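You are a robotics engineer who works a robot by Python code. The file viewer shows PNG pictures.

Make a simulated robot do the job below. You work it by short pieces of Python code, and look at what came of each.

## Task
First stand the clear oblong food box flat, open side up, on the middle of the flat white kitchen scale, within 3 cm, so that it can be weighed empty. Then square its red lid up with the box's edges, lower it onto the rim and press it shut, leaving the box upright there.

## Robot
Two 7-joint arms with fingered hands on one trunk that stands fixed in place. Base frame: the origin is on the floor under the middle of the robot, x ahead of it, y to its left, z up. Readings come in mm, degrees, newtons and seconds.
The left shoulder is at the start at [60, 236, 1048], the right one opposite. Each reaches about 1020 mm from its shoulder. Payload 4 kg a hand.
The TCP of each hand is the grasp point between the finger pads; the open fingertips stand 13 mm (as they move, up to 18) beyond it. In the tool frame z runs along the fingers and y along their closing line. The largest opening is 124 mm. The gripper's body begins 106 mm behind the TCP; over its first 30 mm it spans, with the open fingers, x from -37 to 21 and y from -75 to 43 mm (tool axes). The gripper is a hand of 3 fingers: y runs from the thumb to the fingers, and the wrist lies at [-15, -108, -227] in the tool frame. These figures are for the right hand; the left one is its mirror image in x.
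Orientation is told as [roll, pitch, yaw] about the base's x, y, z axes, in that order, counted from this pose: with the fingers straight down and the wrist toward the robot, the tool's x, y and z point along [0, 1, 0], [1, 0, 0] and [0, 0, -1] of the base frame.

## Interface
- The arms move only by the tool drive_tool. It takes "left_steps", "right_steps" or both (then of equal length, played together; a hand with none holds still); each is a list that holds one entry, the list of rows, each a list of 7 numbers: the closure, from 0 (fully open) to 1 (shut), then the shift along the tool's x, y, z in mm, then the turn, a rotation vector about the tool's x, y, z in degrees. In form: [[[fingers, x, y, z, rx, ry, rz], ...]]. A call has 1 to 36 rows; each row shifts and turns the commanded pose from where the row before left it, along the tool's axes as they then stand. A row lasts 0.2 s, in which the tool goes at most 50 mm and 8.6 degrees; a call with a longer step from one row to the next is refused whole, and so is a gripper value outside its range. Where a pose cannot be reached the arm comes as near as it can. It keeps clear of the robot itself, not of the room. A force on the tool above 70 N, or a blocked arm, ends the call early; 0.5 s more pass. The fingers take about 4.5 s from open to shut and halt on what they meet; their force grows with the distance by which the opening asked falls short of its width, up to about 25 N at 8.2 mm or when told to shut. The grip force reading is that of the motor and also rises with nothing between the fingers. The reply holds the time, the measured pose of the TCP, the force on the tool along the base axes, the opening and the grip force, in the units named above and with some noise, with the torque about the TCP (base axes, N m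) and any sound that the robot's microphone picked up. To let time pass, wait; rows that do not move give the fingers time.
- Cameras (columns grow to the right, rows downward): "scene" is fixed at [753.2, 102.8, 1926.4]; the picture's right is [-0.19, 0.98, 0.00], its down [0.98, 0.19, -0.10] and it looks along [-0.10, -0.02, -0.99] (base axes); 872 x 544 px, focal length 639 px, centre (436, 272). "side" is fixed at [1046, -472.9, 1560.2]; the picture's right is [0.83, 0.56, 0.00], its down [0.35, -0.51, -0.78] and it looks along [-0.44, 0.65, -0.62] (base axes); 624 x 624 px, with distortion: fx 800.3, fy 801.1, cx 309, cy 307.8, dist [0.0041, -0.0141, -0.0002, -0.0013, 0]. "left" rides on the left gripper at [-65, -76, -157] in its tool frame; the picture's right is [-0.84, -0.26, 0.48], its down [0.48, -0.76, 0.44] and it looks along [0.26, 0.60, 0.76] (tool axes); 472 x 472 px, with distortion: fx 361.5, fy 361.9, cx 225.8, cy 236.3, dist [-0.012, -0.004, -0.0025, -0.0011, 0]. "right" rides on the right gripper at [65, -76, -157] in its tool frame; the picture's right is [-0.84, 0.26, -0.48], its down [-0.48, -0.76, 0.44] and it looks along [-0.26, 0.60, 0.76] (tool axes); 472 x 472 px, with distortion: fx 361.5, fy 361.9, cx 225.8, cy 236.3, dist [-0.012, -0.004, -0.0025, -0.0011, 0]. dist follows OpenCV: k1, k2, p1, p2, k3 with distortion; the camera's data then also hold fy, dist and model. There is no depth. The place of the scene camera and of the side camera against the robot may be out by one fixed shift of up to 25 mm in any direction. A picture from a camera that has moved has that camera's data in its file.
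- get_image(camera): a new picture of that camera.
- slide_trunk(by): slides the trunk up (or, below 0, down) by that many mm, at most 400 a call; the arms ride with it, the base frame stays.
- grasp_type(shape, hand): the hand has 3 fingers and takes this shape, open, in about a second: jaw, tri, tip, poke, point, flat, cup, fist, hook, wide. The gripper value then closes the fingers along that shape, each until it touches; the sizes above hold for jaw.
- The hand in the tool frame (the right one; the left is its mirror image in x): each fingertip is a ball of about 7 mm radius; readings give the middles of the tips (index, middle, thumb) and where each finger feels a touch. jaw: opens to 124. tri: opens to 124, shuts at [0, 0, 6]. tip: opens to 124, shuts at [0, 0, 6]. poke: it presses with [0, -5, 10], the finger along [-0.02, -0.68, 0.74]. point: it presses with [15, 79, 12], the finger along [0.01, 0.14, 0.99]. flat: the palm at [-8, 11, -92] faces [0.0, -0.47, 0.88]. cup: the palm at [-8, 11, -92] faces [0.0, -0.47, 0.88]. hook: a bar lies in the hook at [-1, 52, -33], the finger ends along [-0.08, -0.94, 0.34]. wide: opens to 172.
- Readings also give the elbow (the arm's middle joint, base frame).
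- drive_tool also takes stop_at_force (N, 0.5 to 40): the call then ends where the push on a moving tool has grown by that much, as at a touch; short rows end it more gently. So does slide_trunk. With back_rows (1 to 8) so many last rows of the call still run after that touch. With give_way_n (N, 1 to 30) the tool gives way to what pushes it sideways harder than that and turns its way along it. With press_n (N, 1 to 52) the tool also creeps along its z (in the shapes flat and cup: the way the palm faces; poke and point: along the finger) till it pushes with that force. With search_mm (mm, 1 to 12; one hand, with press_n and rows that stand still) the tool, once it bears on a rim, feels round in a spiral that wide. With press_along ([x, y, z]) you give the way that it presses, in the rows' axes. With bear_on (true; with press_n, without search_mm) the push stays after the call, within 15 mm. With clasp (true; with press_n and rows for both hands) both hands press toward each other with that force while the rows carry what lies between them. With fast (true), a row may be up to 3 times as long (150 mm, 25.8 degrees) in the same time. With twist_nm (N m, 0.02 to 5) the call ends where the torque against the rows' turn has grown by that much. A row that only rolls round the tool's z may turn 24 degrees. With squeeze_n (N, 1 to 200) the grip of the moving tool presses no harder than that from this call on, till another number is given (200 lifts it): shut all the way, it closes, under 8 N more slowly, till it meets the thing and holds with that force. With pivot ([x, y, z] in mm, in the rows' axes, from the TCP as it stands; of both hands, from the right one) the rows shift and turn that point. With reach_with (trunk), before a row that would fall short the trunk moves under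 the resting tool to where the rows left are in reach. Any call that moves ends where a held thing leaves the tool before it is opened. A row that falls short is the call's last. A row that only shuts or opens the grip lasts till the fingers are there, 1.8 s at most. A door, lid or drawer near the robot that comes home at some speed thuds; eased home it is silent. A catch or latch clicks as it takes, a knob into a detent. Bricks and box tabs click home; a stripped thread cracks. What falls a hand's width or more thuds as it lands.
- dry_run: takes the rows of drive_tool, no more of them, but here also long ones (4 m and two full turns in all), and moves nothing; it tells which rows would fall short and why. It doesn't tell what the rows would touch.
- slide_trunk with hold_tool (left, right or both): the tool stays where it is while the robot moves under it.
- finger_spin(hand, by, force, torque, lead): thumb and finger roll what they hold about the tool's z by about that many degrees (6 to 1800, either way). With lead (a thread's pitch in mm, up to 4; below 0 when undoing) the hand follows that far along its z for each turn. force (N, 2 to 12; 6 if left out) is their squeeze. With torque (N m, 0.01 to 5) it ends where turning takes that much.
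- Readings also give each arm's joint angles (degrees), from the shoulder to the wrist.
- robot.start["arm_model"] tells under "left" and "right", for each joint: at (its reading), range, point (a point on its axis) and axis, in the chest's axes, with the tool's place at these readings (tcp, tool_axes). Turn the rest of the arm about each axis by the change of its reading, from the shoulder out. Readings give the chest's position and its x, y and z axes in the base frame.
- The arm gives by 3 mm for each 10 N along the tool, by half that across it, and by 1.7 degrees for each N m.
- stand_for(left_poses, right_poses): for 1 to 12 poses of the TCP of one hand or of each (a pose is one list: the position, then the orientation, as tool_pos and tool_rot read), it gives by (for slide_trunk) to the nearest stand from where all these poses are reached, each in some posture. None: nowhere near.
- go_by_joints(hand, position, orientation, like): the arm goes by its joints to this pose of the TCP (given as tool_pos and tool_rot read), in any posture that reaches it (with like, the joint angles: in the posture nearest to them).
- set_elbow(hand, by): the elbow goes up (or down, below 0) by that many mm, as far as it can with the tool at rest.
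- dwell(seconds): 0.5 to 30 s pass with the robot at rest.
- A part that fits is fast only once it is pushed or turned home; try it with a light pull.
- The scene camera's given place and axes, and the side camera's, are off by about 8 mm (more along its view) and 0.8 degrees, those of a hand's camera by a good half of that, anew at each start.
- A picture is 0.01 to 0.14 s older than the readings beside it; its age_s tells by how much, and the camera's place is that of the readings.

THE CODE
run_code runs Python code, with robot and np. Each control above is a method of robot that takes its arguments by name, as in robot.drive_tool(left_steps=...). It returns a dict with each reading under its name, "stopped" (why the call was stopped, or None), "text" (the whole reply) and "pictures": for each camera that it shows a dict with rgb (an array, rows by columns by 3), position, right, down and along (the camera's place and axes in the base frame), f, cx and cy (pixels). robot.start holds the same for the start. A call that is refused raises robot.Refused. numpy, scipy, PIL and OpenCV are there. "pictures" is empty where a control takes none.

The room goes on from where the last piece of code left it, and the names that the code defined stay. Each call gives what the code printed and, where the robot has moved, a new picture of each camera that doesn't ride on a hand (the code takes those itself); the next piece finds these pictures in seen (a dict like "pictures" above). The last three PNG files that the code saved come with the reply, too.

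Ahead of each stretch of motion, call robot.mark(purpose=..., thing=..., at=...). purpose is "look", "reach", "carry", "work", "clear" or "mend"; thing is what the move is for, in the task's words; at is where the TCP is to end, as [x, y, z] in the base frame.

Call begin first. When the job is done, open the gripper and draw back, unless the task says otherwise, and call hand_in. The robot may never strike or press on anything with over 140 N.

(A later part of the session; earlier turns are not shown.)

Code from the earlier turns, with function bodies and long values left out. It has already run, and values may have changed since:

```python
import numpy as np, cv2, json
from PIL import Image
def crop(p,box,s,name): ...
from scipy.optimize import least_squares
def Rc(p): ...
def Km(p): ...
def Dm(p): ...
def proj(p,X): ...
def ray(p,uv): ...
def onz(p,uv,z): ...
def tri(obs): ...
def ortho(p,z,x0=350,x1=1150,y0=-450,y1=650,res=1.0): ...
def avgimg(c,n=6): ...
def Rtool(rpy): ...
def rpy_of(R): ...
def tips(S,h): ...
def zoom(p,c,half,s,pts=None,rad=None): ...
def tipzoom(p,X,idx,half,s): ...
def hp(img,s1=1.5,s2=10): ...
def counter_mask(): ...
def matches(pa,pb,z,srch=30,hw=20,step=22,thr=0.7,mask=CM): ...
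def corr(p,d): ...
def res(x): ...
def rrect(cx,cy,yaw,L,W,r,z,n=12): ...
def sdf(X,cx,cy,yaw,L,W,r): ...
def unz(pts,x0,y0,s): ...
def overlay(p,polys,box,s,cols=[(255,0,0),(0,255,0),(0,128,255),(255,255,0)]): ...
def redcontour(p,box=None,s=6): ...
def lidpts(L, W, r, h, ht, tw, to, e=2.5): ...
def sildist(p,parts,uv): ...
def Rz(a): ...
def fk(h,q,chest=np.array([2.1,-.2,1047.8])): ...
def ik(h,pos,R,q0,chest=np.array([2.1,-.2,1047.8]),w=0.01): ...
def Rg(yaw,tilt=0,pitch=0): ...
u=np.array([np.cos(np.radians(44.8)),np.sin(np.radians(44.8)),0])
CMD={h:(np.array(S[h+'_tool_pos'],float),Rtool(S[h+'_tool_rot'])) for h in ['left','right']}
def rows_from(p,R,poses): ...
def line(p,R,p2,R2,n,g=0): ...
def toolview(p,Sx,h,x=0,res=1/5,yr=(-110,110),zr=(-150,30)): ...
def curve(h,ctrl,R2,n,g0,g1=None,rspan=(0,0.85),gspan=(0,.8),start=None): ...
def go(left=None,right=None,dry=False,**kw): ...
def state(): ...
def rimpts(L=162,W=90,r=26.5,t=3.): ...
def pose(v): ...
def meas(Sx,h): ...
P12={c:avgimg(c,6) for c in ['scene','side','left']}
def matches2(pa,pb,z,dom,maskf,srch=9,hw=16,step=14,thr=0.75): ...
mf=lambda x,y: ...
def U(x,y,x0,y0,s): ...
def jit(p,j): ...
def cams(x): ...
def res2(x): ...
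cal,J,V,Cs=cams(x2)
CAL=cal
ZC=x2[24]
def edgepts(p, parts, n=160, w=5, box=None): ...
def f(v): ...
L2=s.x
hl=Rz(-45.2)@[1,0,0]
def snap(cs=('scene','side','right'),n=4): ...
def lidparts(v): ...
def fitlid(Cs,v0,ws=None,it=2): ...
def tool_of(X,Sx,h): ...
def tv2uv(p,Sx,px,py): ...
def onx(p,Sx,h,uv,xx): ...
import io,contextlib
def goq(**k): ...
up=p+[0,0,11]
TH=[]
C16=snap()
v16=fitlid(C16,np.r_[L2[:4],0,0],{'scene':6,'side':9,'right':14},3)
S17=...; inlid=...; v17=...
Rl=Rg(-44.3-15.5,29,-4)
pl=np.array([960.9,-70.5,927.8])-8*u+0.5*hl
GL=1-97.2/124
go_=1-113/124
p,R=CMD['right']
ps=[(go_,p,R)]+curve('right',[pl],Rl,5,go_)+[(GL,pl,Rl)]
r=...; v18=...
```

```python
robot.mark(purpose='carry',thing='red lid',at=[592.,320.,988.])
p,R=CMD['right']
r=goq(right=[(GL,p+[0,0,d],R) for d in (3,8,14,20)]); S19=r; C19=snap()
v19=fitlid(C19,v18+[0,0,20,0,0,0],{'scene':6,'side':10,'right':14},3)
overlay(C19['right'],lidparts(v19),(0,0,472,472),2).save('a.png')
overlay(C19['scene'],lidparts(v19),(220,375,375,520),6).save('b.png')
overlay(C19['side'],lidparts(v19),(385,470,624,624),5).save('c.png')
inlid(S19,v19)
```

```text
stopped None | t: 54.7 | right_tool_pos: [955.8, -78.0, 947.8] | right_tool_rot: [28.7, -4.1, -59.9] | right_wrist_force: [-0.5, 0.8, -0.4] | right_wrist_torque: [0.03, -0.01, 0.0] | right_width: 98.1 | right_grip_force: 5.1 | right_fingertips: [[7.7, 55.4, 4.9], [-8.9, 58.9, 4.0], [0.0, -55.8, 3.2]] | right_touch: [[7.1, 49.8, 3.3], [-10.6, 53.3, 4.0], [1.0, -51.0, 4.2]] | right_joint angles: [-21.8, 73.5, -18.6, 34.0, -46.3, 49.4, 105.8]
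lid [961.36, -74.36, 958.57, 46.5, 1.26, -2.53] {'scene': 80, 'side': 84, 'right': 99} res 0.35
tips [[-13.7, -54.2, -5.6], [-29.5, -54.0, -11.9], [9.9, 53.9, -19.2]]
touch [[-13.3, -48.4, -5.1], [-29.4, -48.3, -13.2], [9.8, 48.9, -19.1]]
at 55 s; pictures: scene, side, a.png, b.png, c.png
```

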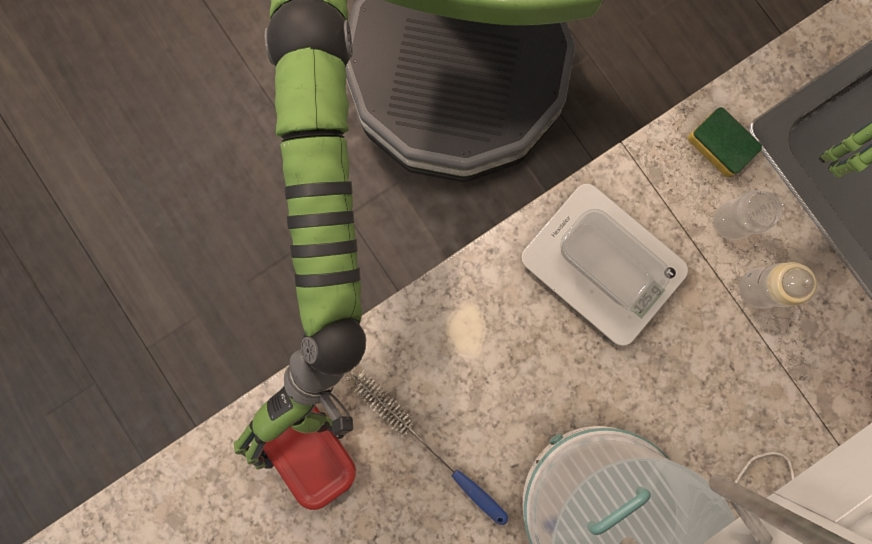

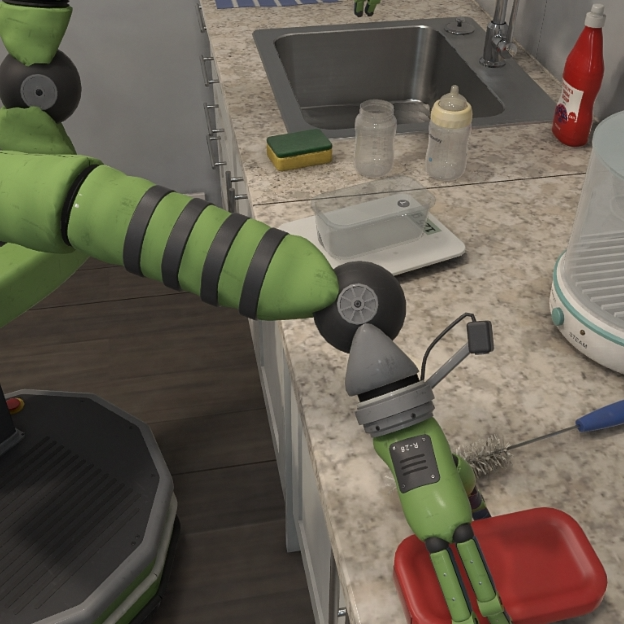

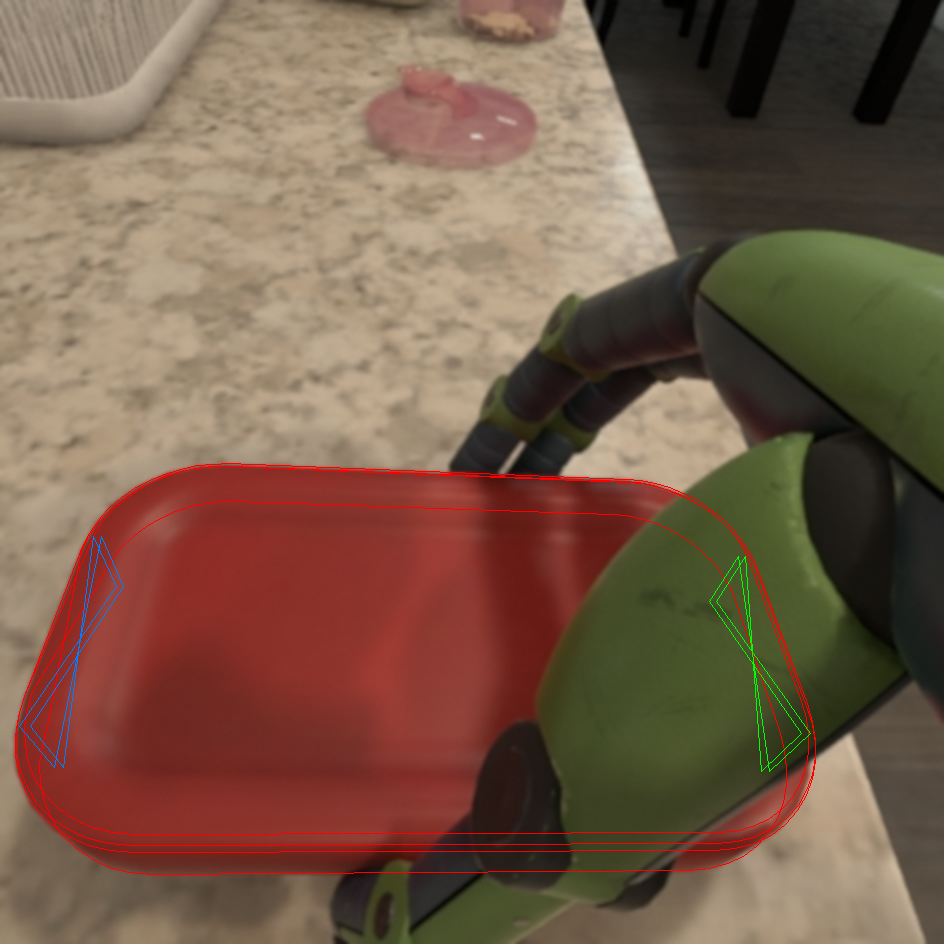

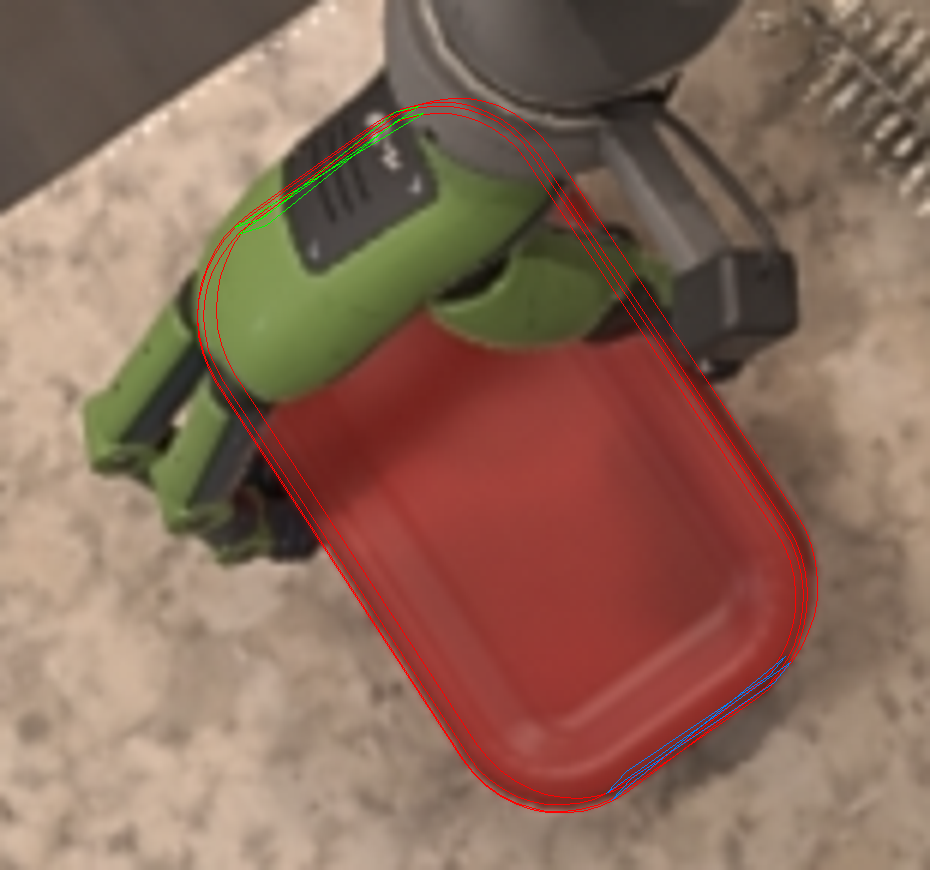

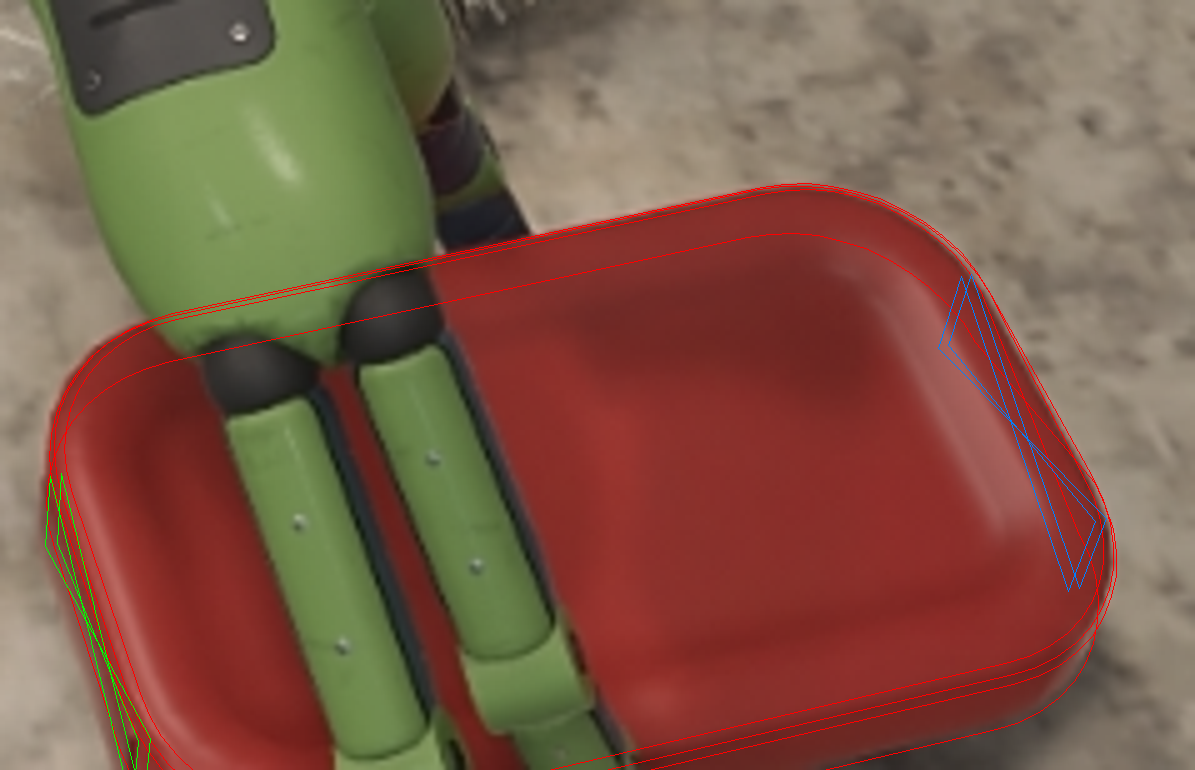

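```python
r=robot.dwell(seconds=2); S20=r; print(' | '.join(l for l in r['text'].split('\n') if l.startswith('right')))
C20=snap(); v20=fitlid(C20,v19)
C12={c:corr(P12[c],CAL[c]) for c in P12}; C12['left']=V[5]
os_=unz([(150,310),(200,245),(260,175),(320,115),(380,96),(440,110),(520,175),(650,285),(780,395),(880,480),(905,610),(875,652),(630,812),(590,790),(141,350)],540,195,7)
f=lambda v: sildist(C12['scene'],[rimpts()@Rz(v[2]).T+[v[0],v[1],990.5]],os_)
s=least_squares(f,[596,326,60]);print(s.x,f(s.x).round(1));BX=s.x
X=rrect(*BX,162,90,26.5,990.5);Xb=rrect(*BX,138,66,16,930)
overlay(C12['scene'],[X],(540,195,690,335),7).save('a.png')
Image.fromarray(np.vstack([np.array(overlay(C12['side'],q,(300,170,450,270),7)) for q in ([],[X,Xb])])).save('b.png')
Image.fromarray(np.hstack([np.array(overlay(C12['left'],q,(215,65,360,205),6)) for q in ([],[X,Xb])])).save('c.png')
```

```text
right_tool_pos: [955.6, -77.9, 947.8] | right_tool_rot: [28.7, -4.1, -59.9] | right_wrist_force: [-0.1, 0.9, -0.9] | right_mean force: [-0.12, -0.02, -0.25] | right_wrist_torque: [0.0, -0.01, 0.01] | right_width: 99.9 | right_grip_force: 7.0 | right_shape: jaw | right_fingertips: [[7.7, 55.4, 4.9], [-9.0, 58.4, 3.8], [0.8, -56.8, 3.8]] | right_touch: [[7.1, 50.3, 4.6], [-9.8, 53.1, 3.5], [2.3, -50.4, 4.4]] | right_joint angles: [-21.9, 73.5, -18.7, 34.1, -46.3, 49.3, 105.8] | right_elbow: [427.1, -136.2, 1167.1]
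lid [961.77, -73.22, 958.62, 46.06, 2.01, 0.69] {'scene': 80, 'side': 72, 'right': 97} res 0.35
[598.36939257 324.96114022  59.81747426] [ 0.2 -0.3 -0.3 -0.1  0.3  0.2 -0.1 -0.1 -0.2 -0.   0.3 -0.1 -0.1 -0.1
  0.4]
at 57 s; pictures: scene, side, a.png, b.png, c.png
```

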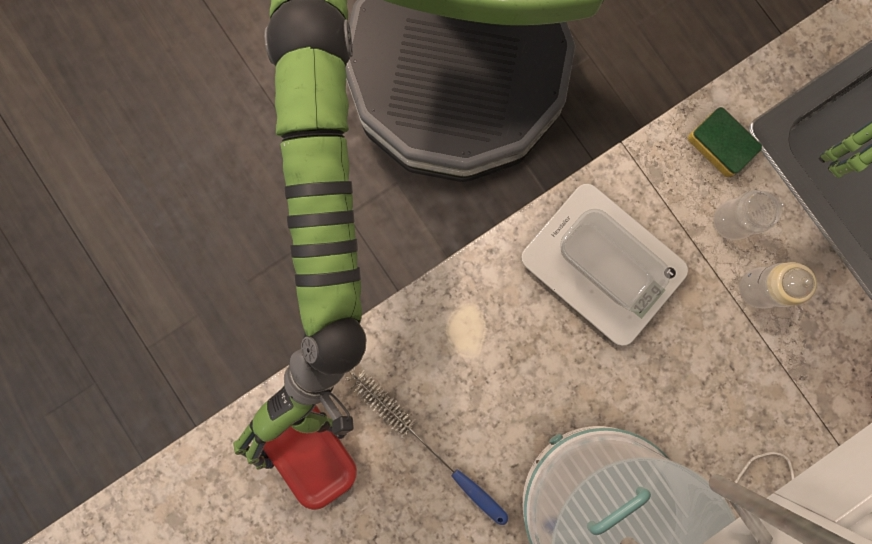

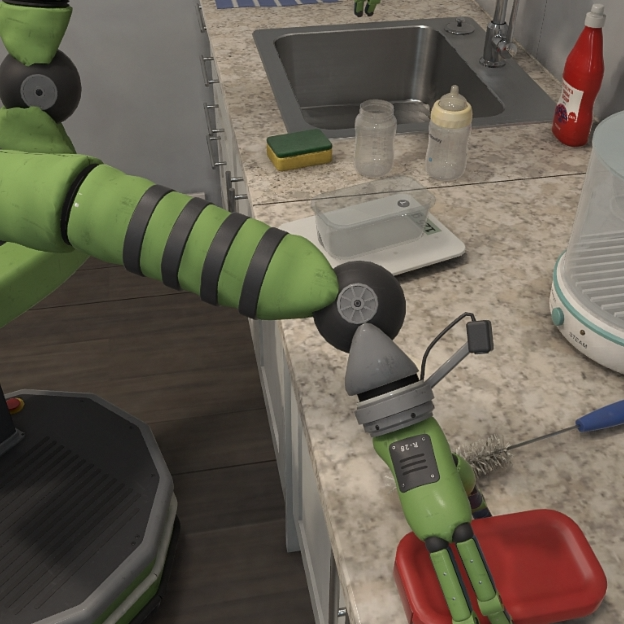

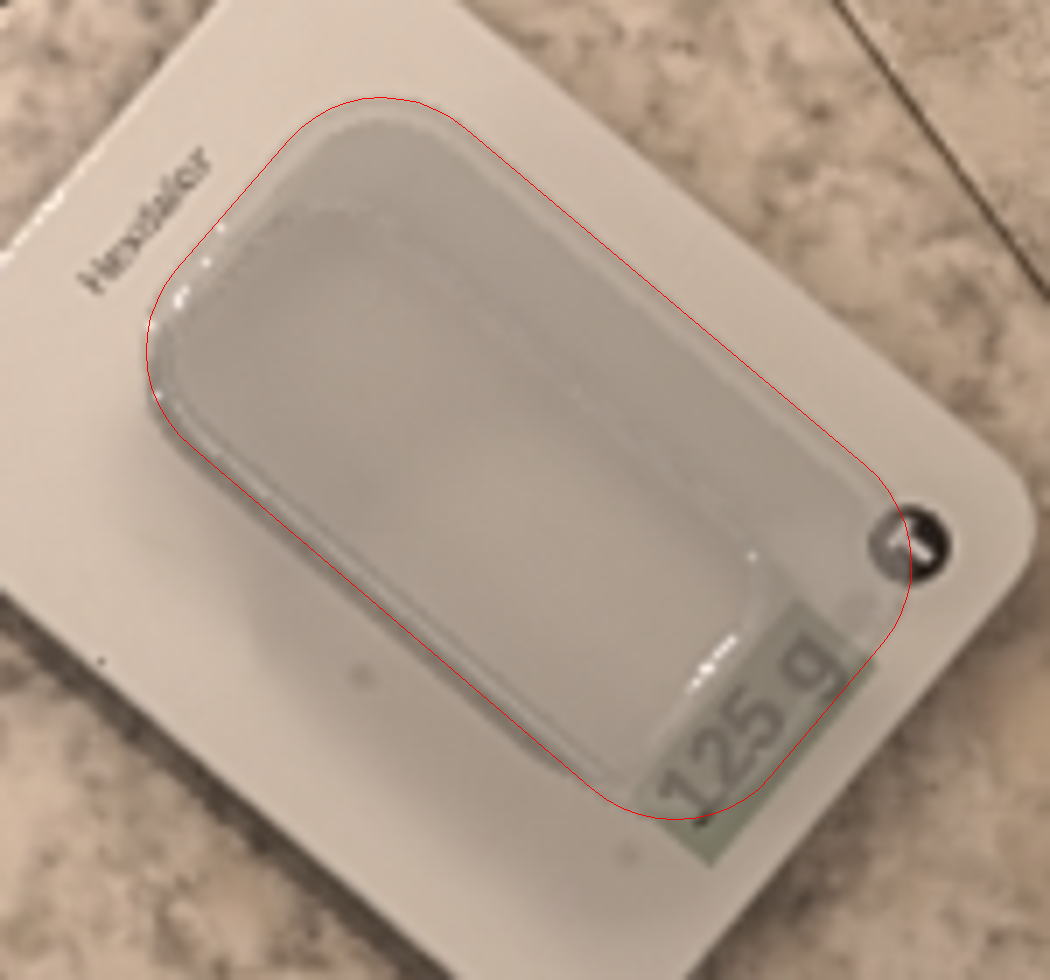

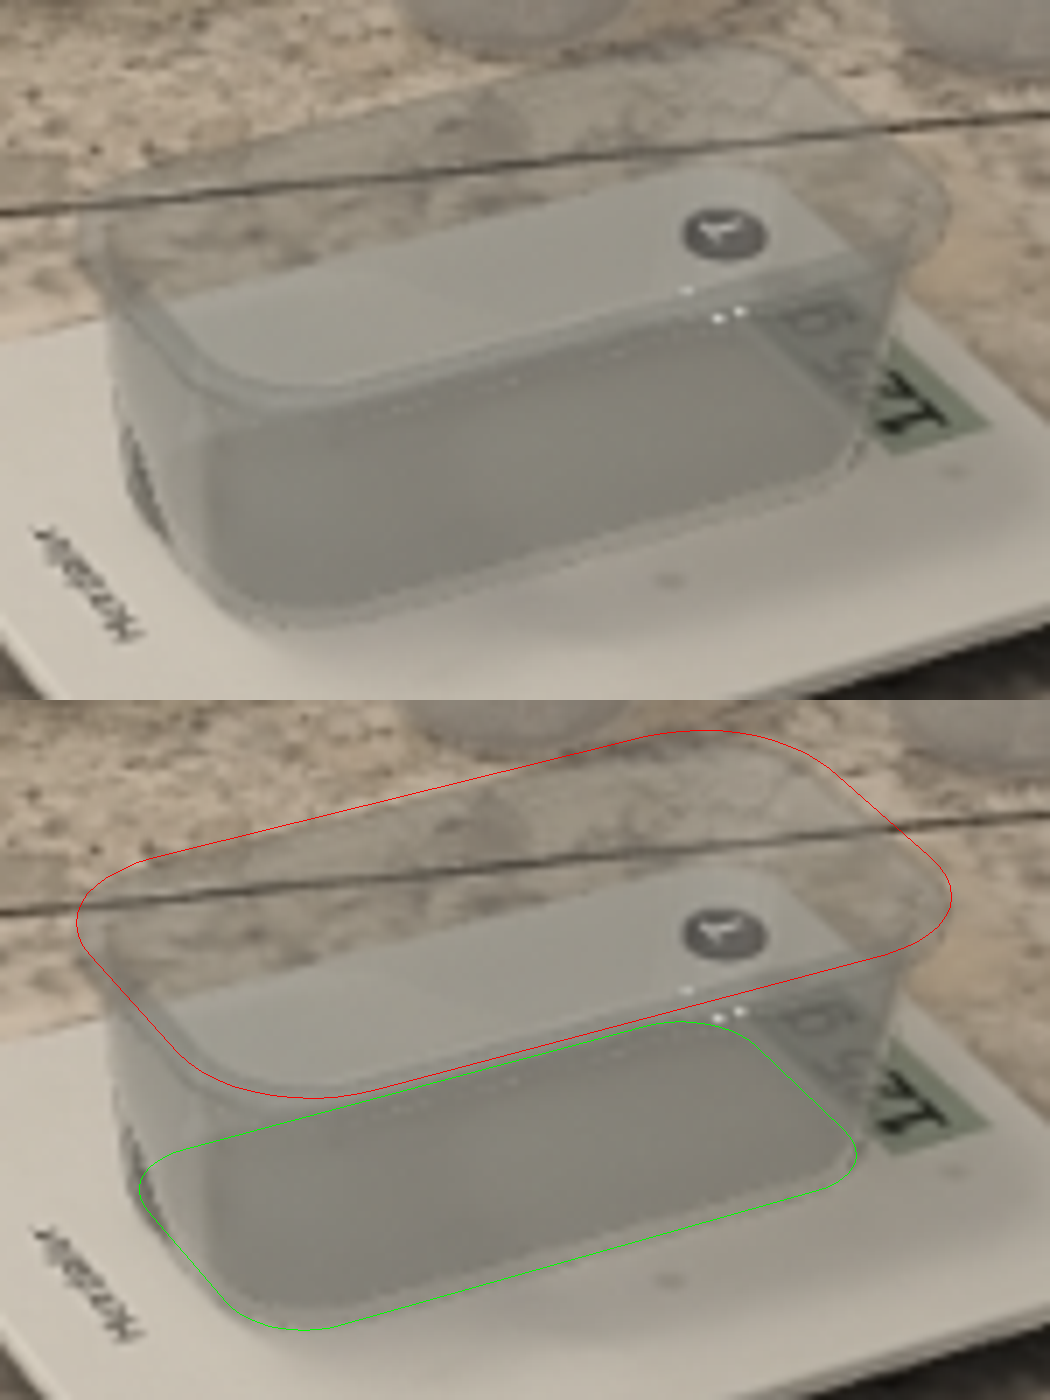

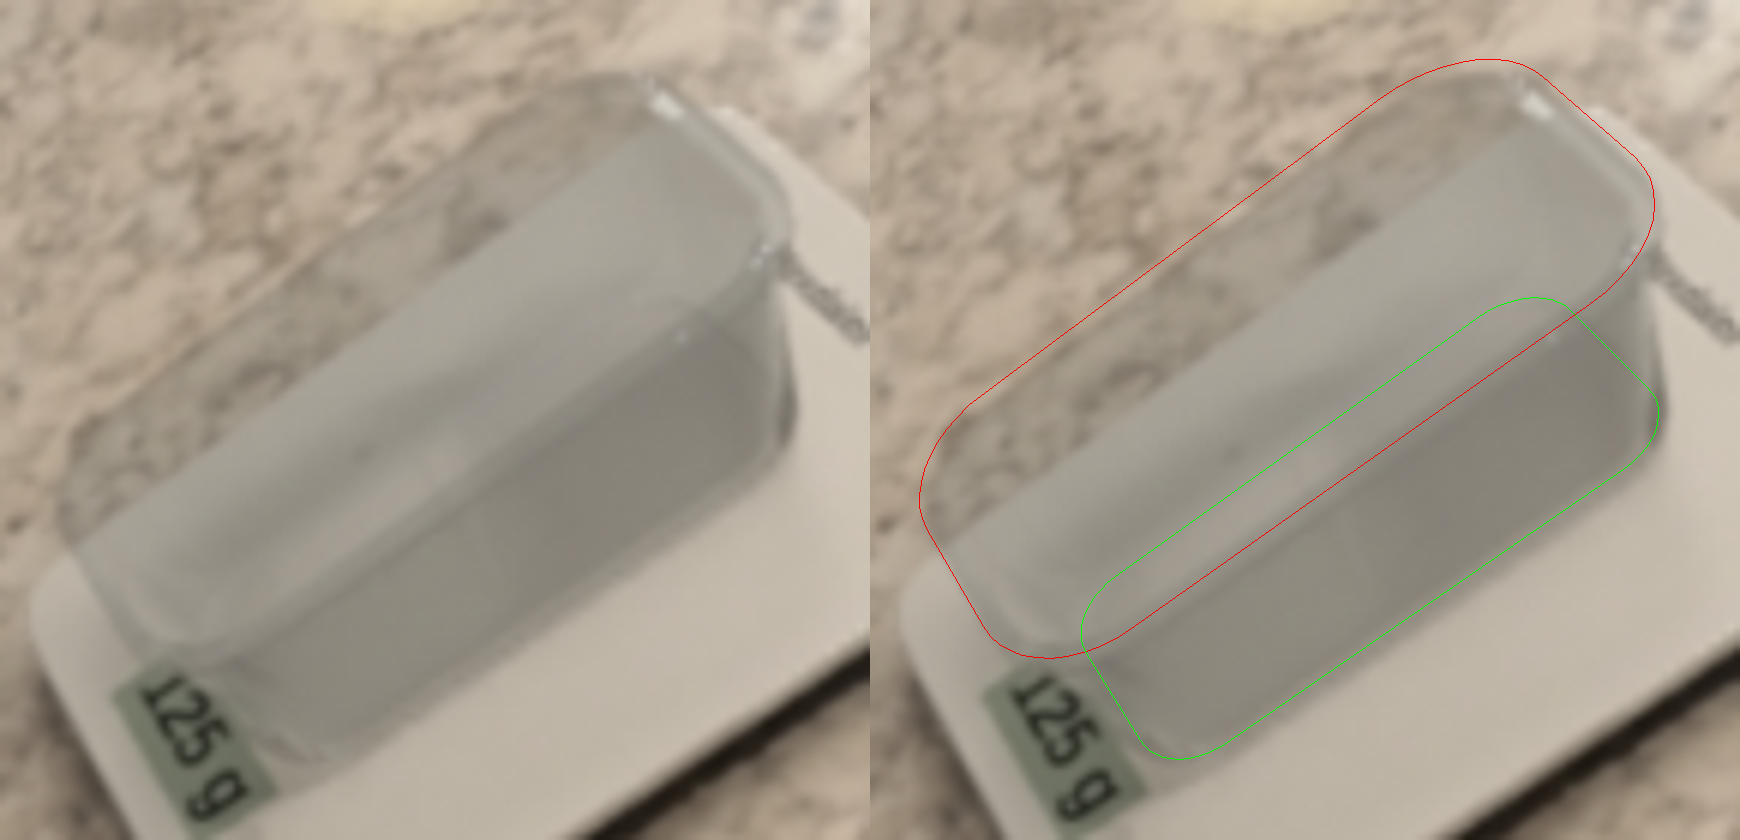

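```python
od=unz([(80,225),(110,183),(200,153),(330,122),(500,80),(620,50),(700,39),(780,52),(850,100),(920,160),(950,205),(935,245),(300,411),(240,403),(400,392),(600,341)],300,170,7)
ol=unz([(55,505),(75,440),(150,375),(300,262),(450,150),(540,90),(620,71),(700,112),(770,170),(792,215),(740,298),(600,400),(400,542),(250,645),(90,580)],215,65,6)
def f(v):
    X=[rimpts(v[4],v[5])@Rz(v[2]).T+[v[0],v[1],v[3]]]
    return np.r_[sildist(C12['scene'],X,os_),sildist(C12['side'],X,od),.6*sildist(C12['left'],X,ol)]
s=least_squares(f,[598,325,60,989,162,90]);print(s.x.round(2),f(s.x).round(1));BX=s.x
pb,Rb=pose((v19+v20)/2); pt,Rt=meas(S20,'right')
relp=Rb.T@(pt-pb); relR=Rb.T@Rt
Rend=Rz(BX[2]); pend=np.array([BX[0],BX[1],BX[3]+26+9])+Rend@relp; Rte=Rend@relR
p,R=CMD['right']
ps=curve('right',[p+[-25,15,80],[740,150,1050],pend+[0,0,45],pend],Rte,24,GL,rspan=(.05,.9))
for g,p_,R_ in ps[::2]: print(p_.round())
print(pend,rpy_of(Rte))
r=go(right=ps+line(pend,Rte,pend-[0,0,35],Rte,2,GL),dry=True)
if 'every row is in reach' in r['text']:
    robot.mark(purpose='carry',thing='red lid',at=[float(v) for v in pend-[0,0,27]])
    r=goq(right=ps); S21=r; C21=snap(('scene','side','right','left'))
    v21=fitlid(C21,[BX[0],BX[1],BX[3]+35,BX[2],0,0],{'scene':6,'side':9,'right':14,'left':9},3)
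    overlay(C21['right'],lidparts(v21),(0,0,472,472),2).save('a.png')
    Image.fromarray(np.vstack([np.array(overlay(C21['side'],q,(295,135,455,265),6)) for q in ([],lidparts(v21))])).save('b.png')
    Image.fromarray(np.hstack([np.array(overlay(C21['left'],q,(195,35,360,205),5)) for q in ([],lidparts(v21))])).save('c.png')
    inlid(S21,v21)
```

```text
[598.06 325.13  59.32 989.42 161.59  88.92] [ 0.5 -0.3 -0.1  0.1  0.4  0.3  0.   0.2  0.4  0.7  0.7  0.2  0.1  0.1
  0.9 -0.3 -0.4 -0.3 -0.4 -0.2 -0.1 -0.3 -0.4 -0.7 -0.5  0.3  0.2 -0.3
 -0.2 -0.8 -0.6 -0.1  0.1 -0.1  0.1  0.2 -0.  -0.5 -0.6 -0.1  0.4 -0.7
 -0.6 -0.3 -0.4 -0.2]
[953. -74. 955.]
[938. -61. 975.]
[912. -35. 994.]
[ 879.    1. 1010.]
[ 839.   43. 1022.]
[ 797.   90. 1032.]
[ 754.  138. 1038.]
[ 711.  185. 1042.]
[ 672.  229. 1043.]
[ 638.  268. 1040.]
[ 611.  299. 1034.]
[ 595.  317. 1021.]
[ 593.35155038  319.47535386 1013.69783234] [ 28.26964327  -5.92302249 -46.83699362]
right max step 32.5 0.9
every row is in reach
right fingertips at the last pose, as now bent (base frame): [[638.0, 286.0, 984.0], [629.0, 272.0, 978.0], [557.0, 362.0, 970.0]]
stopped None | t: 62.2 | right_tool_pos: [593.9, 319.3, 1014.5] | right_tool_rot: [28.3, -5.9, -46.8] | right_wrist_force: [0.4, -0.3, -0.5] | right_wrist_torque: [-0.01, 0.0, 0.0] | right_width: 99.1 | right_grip_force: 3.8 | right_fingertips: [[7.2, 54.8, 4.3], [-8.6, 58.4, 5.3], [-0.8, -56.7, 4.0]] | right_touch: [[6.5, 49.5, 4.0], [-10.4, 52.6, 4.8], [2.1, -51.8, 4.0]] | right_joint angles: [-68.4, 63.5, -18.9, 67.8, -49.3, 61.6, 134.6]
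lid [596.92, 325.0, 1023.62, 59.1, -0.8, 0.21] {'scene': 112, 'side': 124, 'right': 96, 'left': 123} res 0.49
tips [[-13.3, -55.0, -4.7], [-27.4, -55.5, -12.7], [10.1, 53.4, -18.0]]
touch [[-12.6, -49.8, -5.2], [-27.6, -49.5, -13.6], [11.3, 48.2, -16.2]]
at 62 s; pictures: scene, side, a.png, b.png, c.png
```

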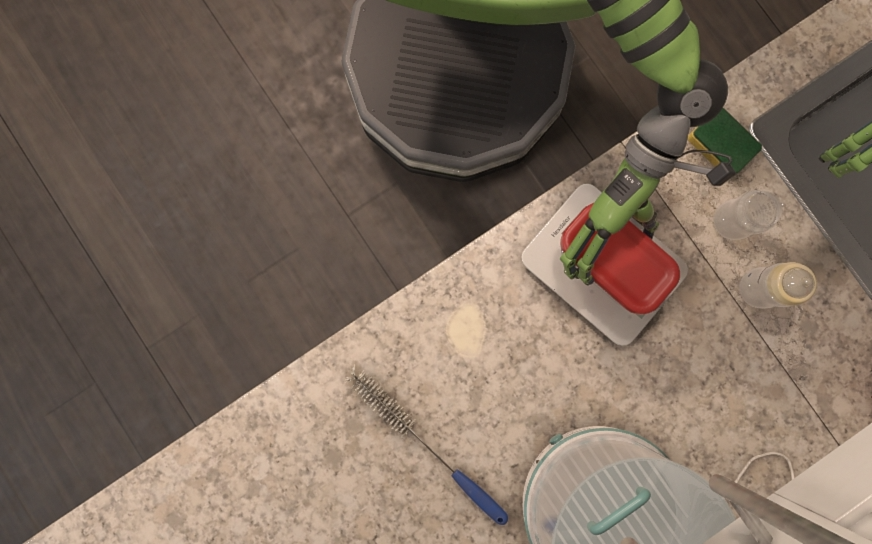

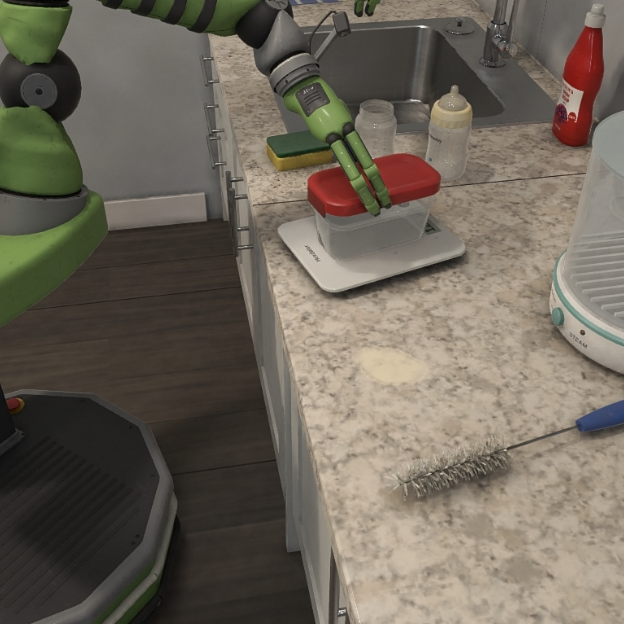

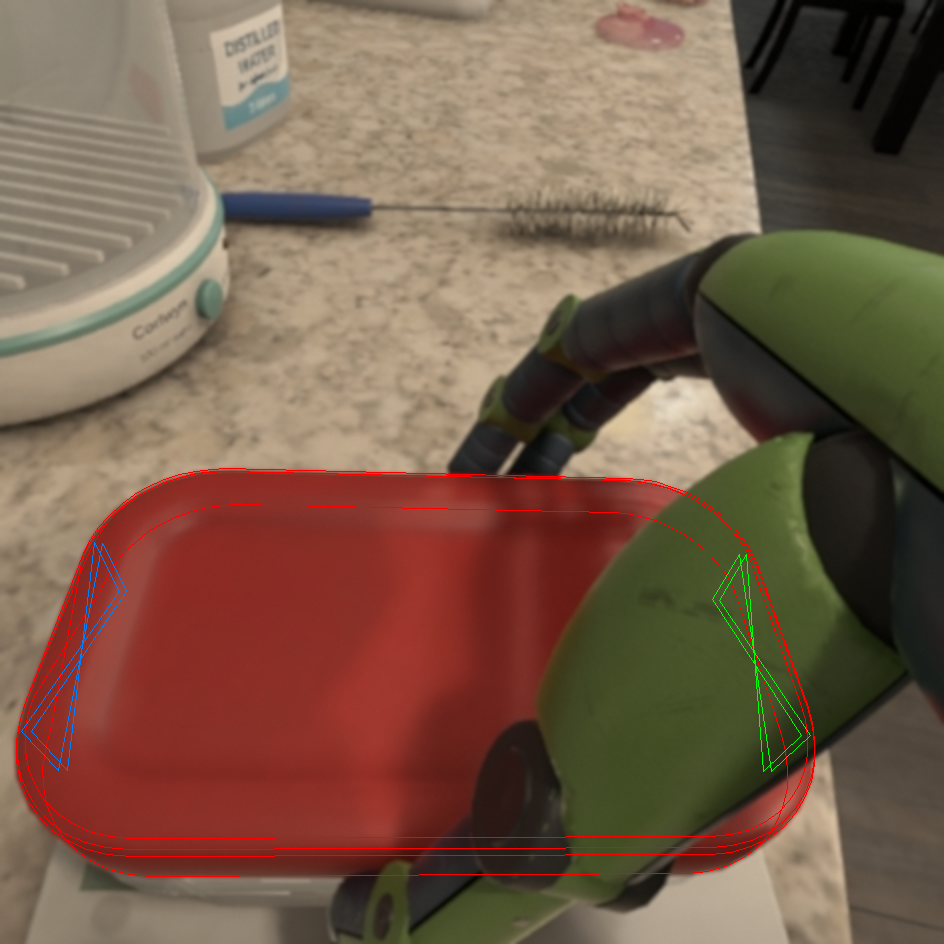

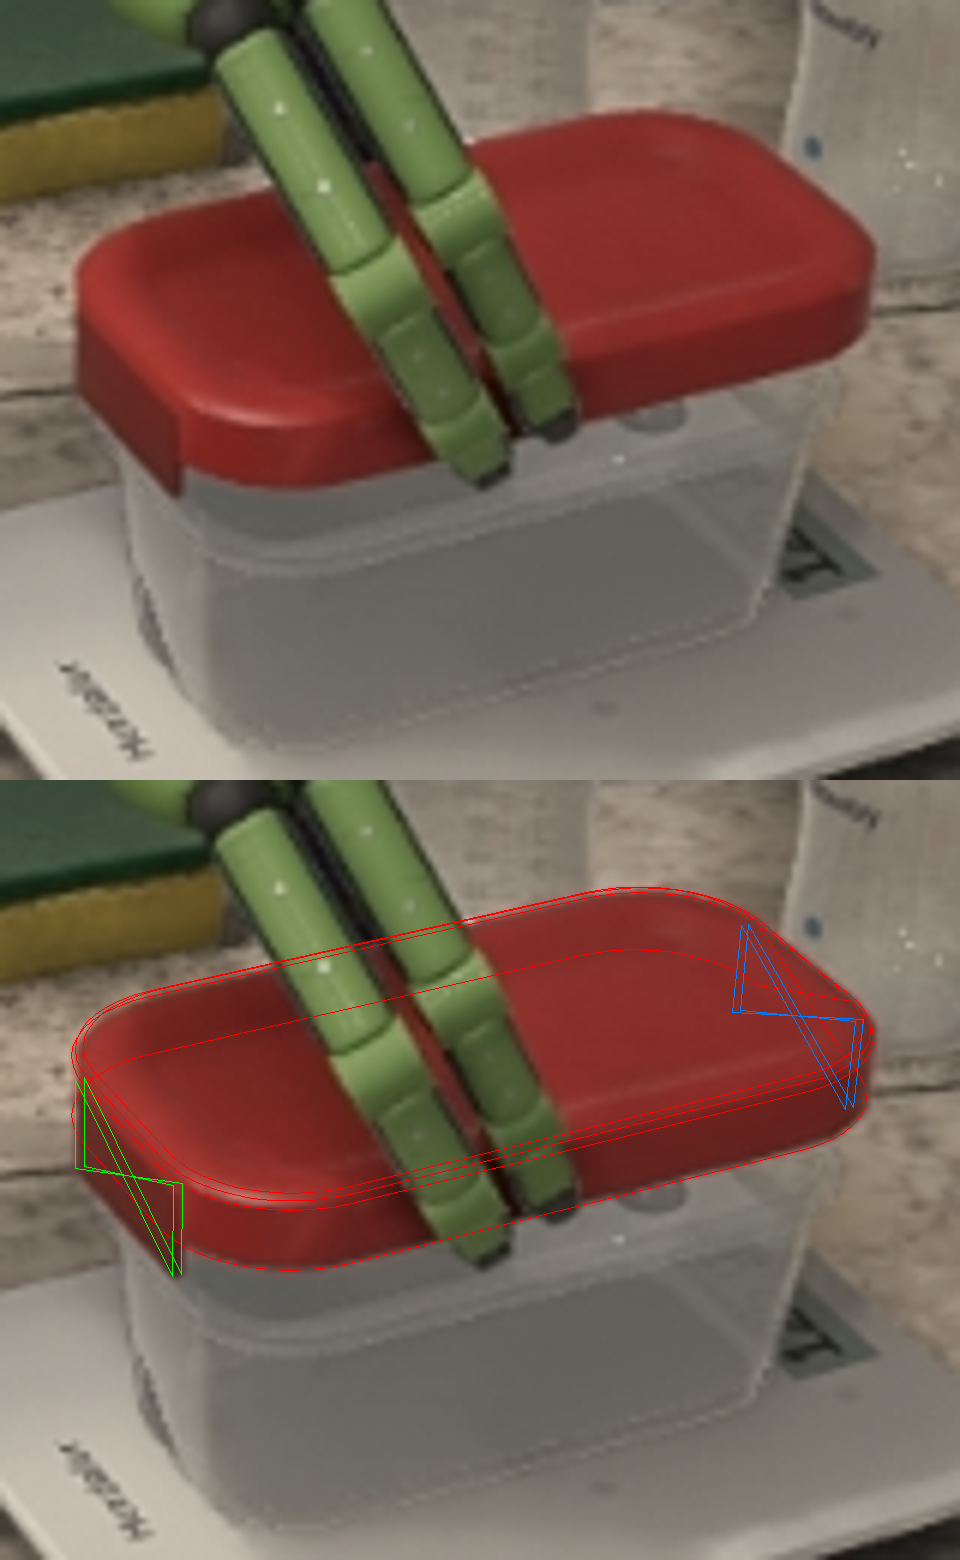

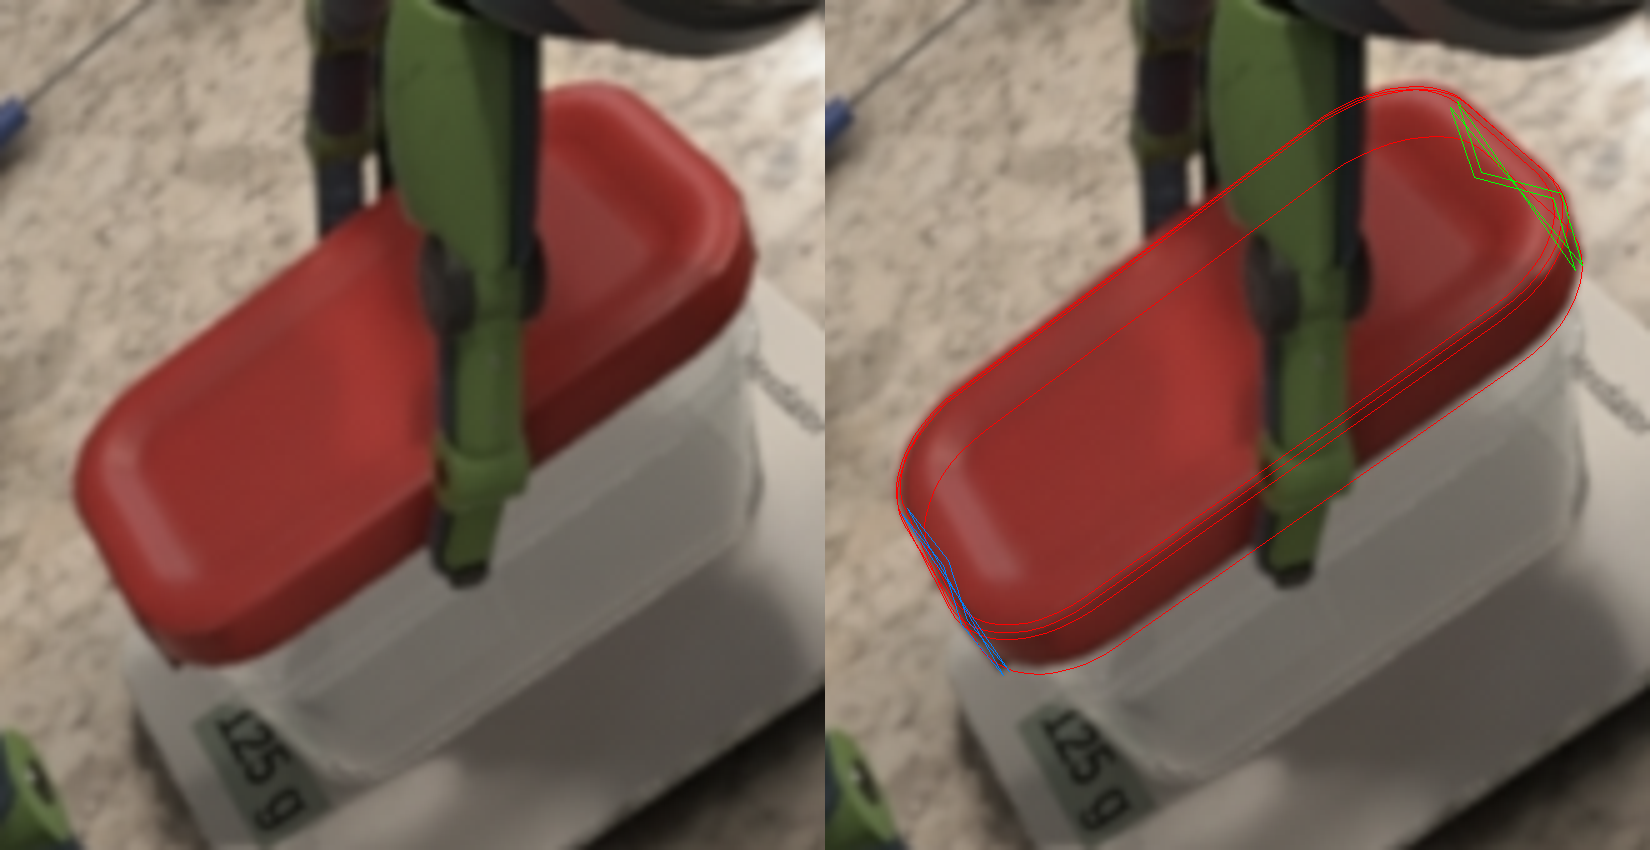

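```python
def rereg(p):
    m=matches2(C12['scene'],p,ZC,(300,1000,-150,650),lambda x,y: 740<x+y<1150 and np.hypot(x-600,y-325)>150 and np.hypot(x-955,y-385)>190,srch=6,step=12,thr=.8)
    f=lambda j: np.r_[(proj(jit(p,j),onz(C12['scene'],m[:,:2],ZC))-m[:,2:4]).ravel()/.4,j/[.7,.7,.7,.15,.15,.15]]
    s=least_squares(f,np.zeros(6),loss='soft_l1'); print('rereg',len(m),s.x.round(2),np.median(abs(f(s.x))).round(2)); return jit(p,s.x)
C21r=dict(C21); C21r['left']=rereg(C21['left']); C21r['right']=rereg(C21['right'])
for cs in [('scene','side'),('scene','left'),('scene','side','left'),('scene','side','left','right')]:
    print(cs,end=' '); vv=fitlid({c:C21r[c] for c in cs},v21)
E={c:edgepts(C21r[c],lidparts(v21),w=4) for c in ('scene','side','left')}
def f(v):
    p,R=pose(v[:6]); pp=[X@R.T+p for X in lidpts(v[6],v[7],v[8],v[9],26.2,49,v[10],v[11])]
    return np.concatenate([sildist(C21r[c],pp,E[c]) for c in E])
s=least_squares(f,np.r_[v21,170,97,30,17,0,2.5],loss='soft_l1',f_scale=.3);print(s.x.round(2),np.median(abs(f(s.x)))); vf=s.x
print('offset in box axes',(vf[:3]-[BX[0],BX[1],BX[3]])@Rz(BX[2]))
```

```text
rereg 153 [ 0.6  -0.23 -0.07  0.13 -0.01  0.  ] 0.15
rereg 123 [ 0.62 -1.14  0.2  -0.01 -0.05  0.  ] 0.11
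('scene', 'side') lid [597.53, 324.42, 1023.72, 59.02, -1.77, -0.09] {'scene': 112, 'side': 123} res 0.11
('scene', 'left') lid [597.88, 324.36, 1023.99, 59.1, -0.95, -0.0] {'scene': 112, 'left': 125} res 0.12
('scene', 'side', 'left') lid [597.84, 324.31, 1023.95, 59.25, -1.43, 0.05] {'scene': 112, 'side': 123, 'left': 126} res 0.16
('scene', 'side', 'left', 'right') lid [597.64, 324.26, 1023.81, 59.03, -1.09, 0.22] {'scene': 112, 'side': 124, 'left': 127, 'right': 96} res 0.24
[ 597.89  324.41 1023.54   59.14   -1.34   -0.02  169.79   97.48   30.4
   16.32    0.06    2.22] 0.09222916131244574
offset in box axes [-0.70867645 -0.21576688 34.12512205]
at 62 s; pictures: none, as the robot has not moved
```

```python
pb,Rb=pose(vf[:6]); Rend=Rz(BX[2]+.1); dR=Rend@Rb.T
p,R=CMD['right']
p1=np.array([BX[0],BX[1],pb[2]])+dR@(p-pb); R1=dR@R
robot.mark(purpose='carry',thing='red lid',at=[float(v) for v in p1-[0,0,27]])
ps=[(GL,p1-[0,0,d],R1) for d in (2,5,8,11,14,17,19,21,23,24.5,26,27.5,29,30.5)]
r=goq(right=ps,stop_at_force=2.5); S22=r; C22=snap(('scene','side','right','left')); C22['left']=rereg(C22['left'])
dz=S22['right_tool_pos'][2]-S21['right_tool_pos'][2]
v22=fitlid({c:C22[c] for c in ('scene','side','left')},[BX[0],BX[1],pb[2]+dz,BX[2],0,0],{'scene':5,'side':7,'left':7},3)
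print('offset in box axes',(v22[:3]-[BX[0],BX[1],BX[3]])@Rz(BX[2]))
overlay(C22['right'],[],(0,0,472,472),2).save('a.png')
overlay(C22['side'],[],(295,145,455,275),6).save('b.png')
overlay(C22['left'],[],(195,45,360,215),6).save('c.png')
inlid(S22,v22)
```

```text
stopped stopped in row 10 (right hand): the force on the tool changed by as much as was asked; the commanded pose now lies on the row's line, as far along as the tool got | t: 64.7 | right_tool_pos: [593.3, 319.1, 994.6] | right_tool_rot: [27.8, -4.6, -46.3] | right_wrist_force: [0.3, 0.1, -0.4] | right_wrist_torque: [0.03, 0.02, 0.05] | right_width: 98.5 | right_grip_force: 5.8 | right_fingertips: [[7.2, 54.8, 4.3], [-8.6, 58.4, 5.3], [-0.8, -56.7, 4.0]] | right_touch: [[7.2, 48.9, 4.1], [-9.6, 53.5, 4.0], [2.2, -51.4, 3.3]] | right_joint angles: [-67.1, 63.8, -17.4, 68.9, -50.1, 60.2, 135.7] | stopped in row 10 (right hand): the force on the tool changed by as much as was asked; the commanded pose now lies on the row's line, as far along as the tool got
rereg 173 [ 0.7   0.09 -0.01  0.11 -0.   -0.01] 0.15
lid [598.52, 324.55, 1005.67, 59.1, 0.57, 0.06] {'scene': 112, 'side': 126, 'left': 122} res 0.15
offset in box axes [-0.26049115 -0.68988608 16.25208781]
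tips [[-13.8, -53.3, -6.6], [-27.9, -53.9, -14.5], [8.7, 55.4, -20.1]]
touch [[-12.3, -47.6, -7.0], [-28.1, -48.7, -14.3], [9.6, 49.8, -17.6]]
at 65 s; pictures: scene, side, a.png, b.png, c.png
```

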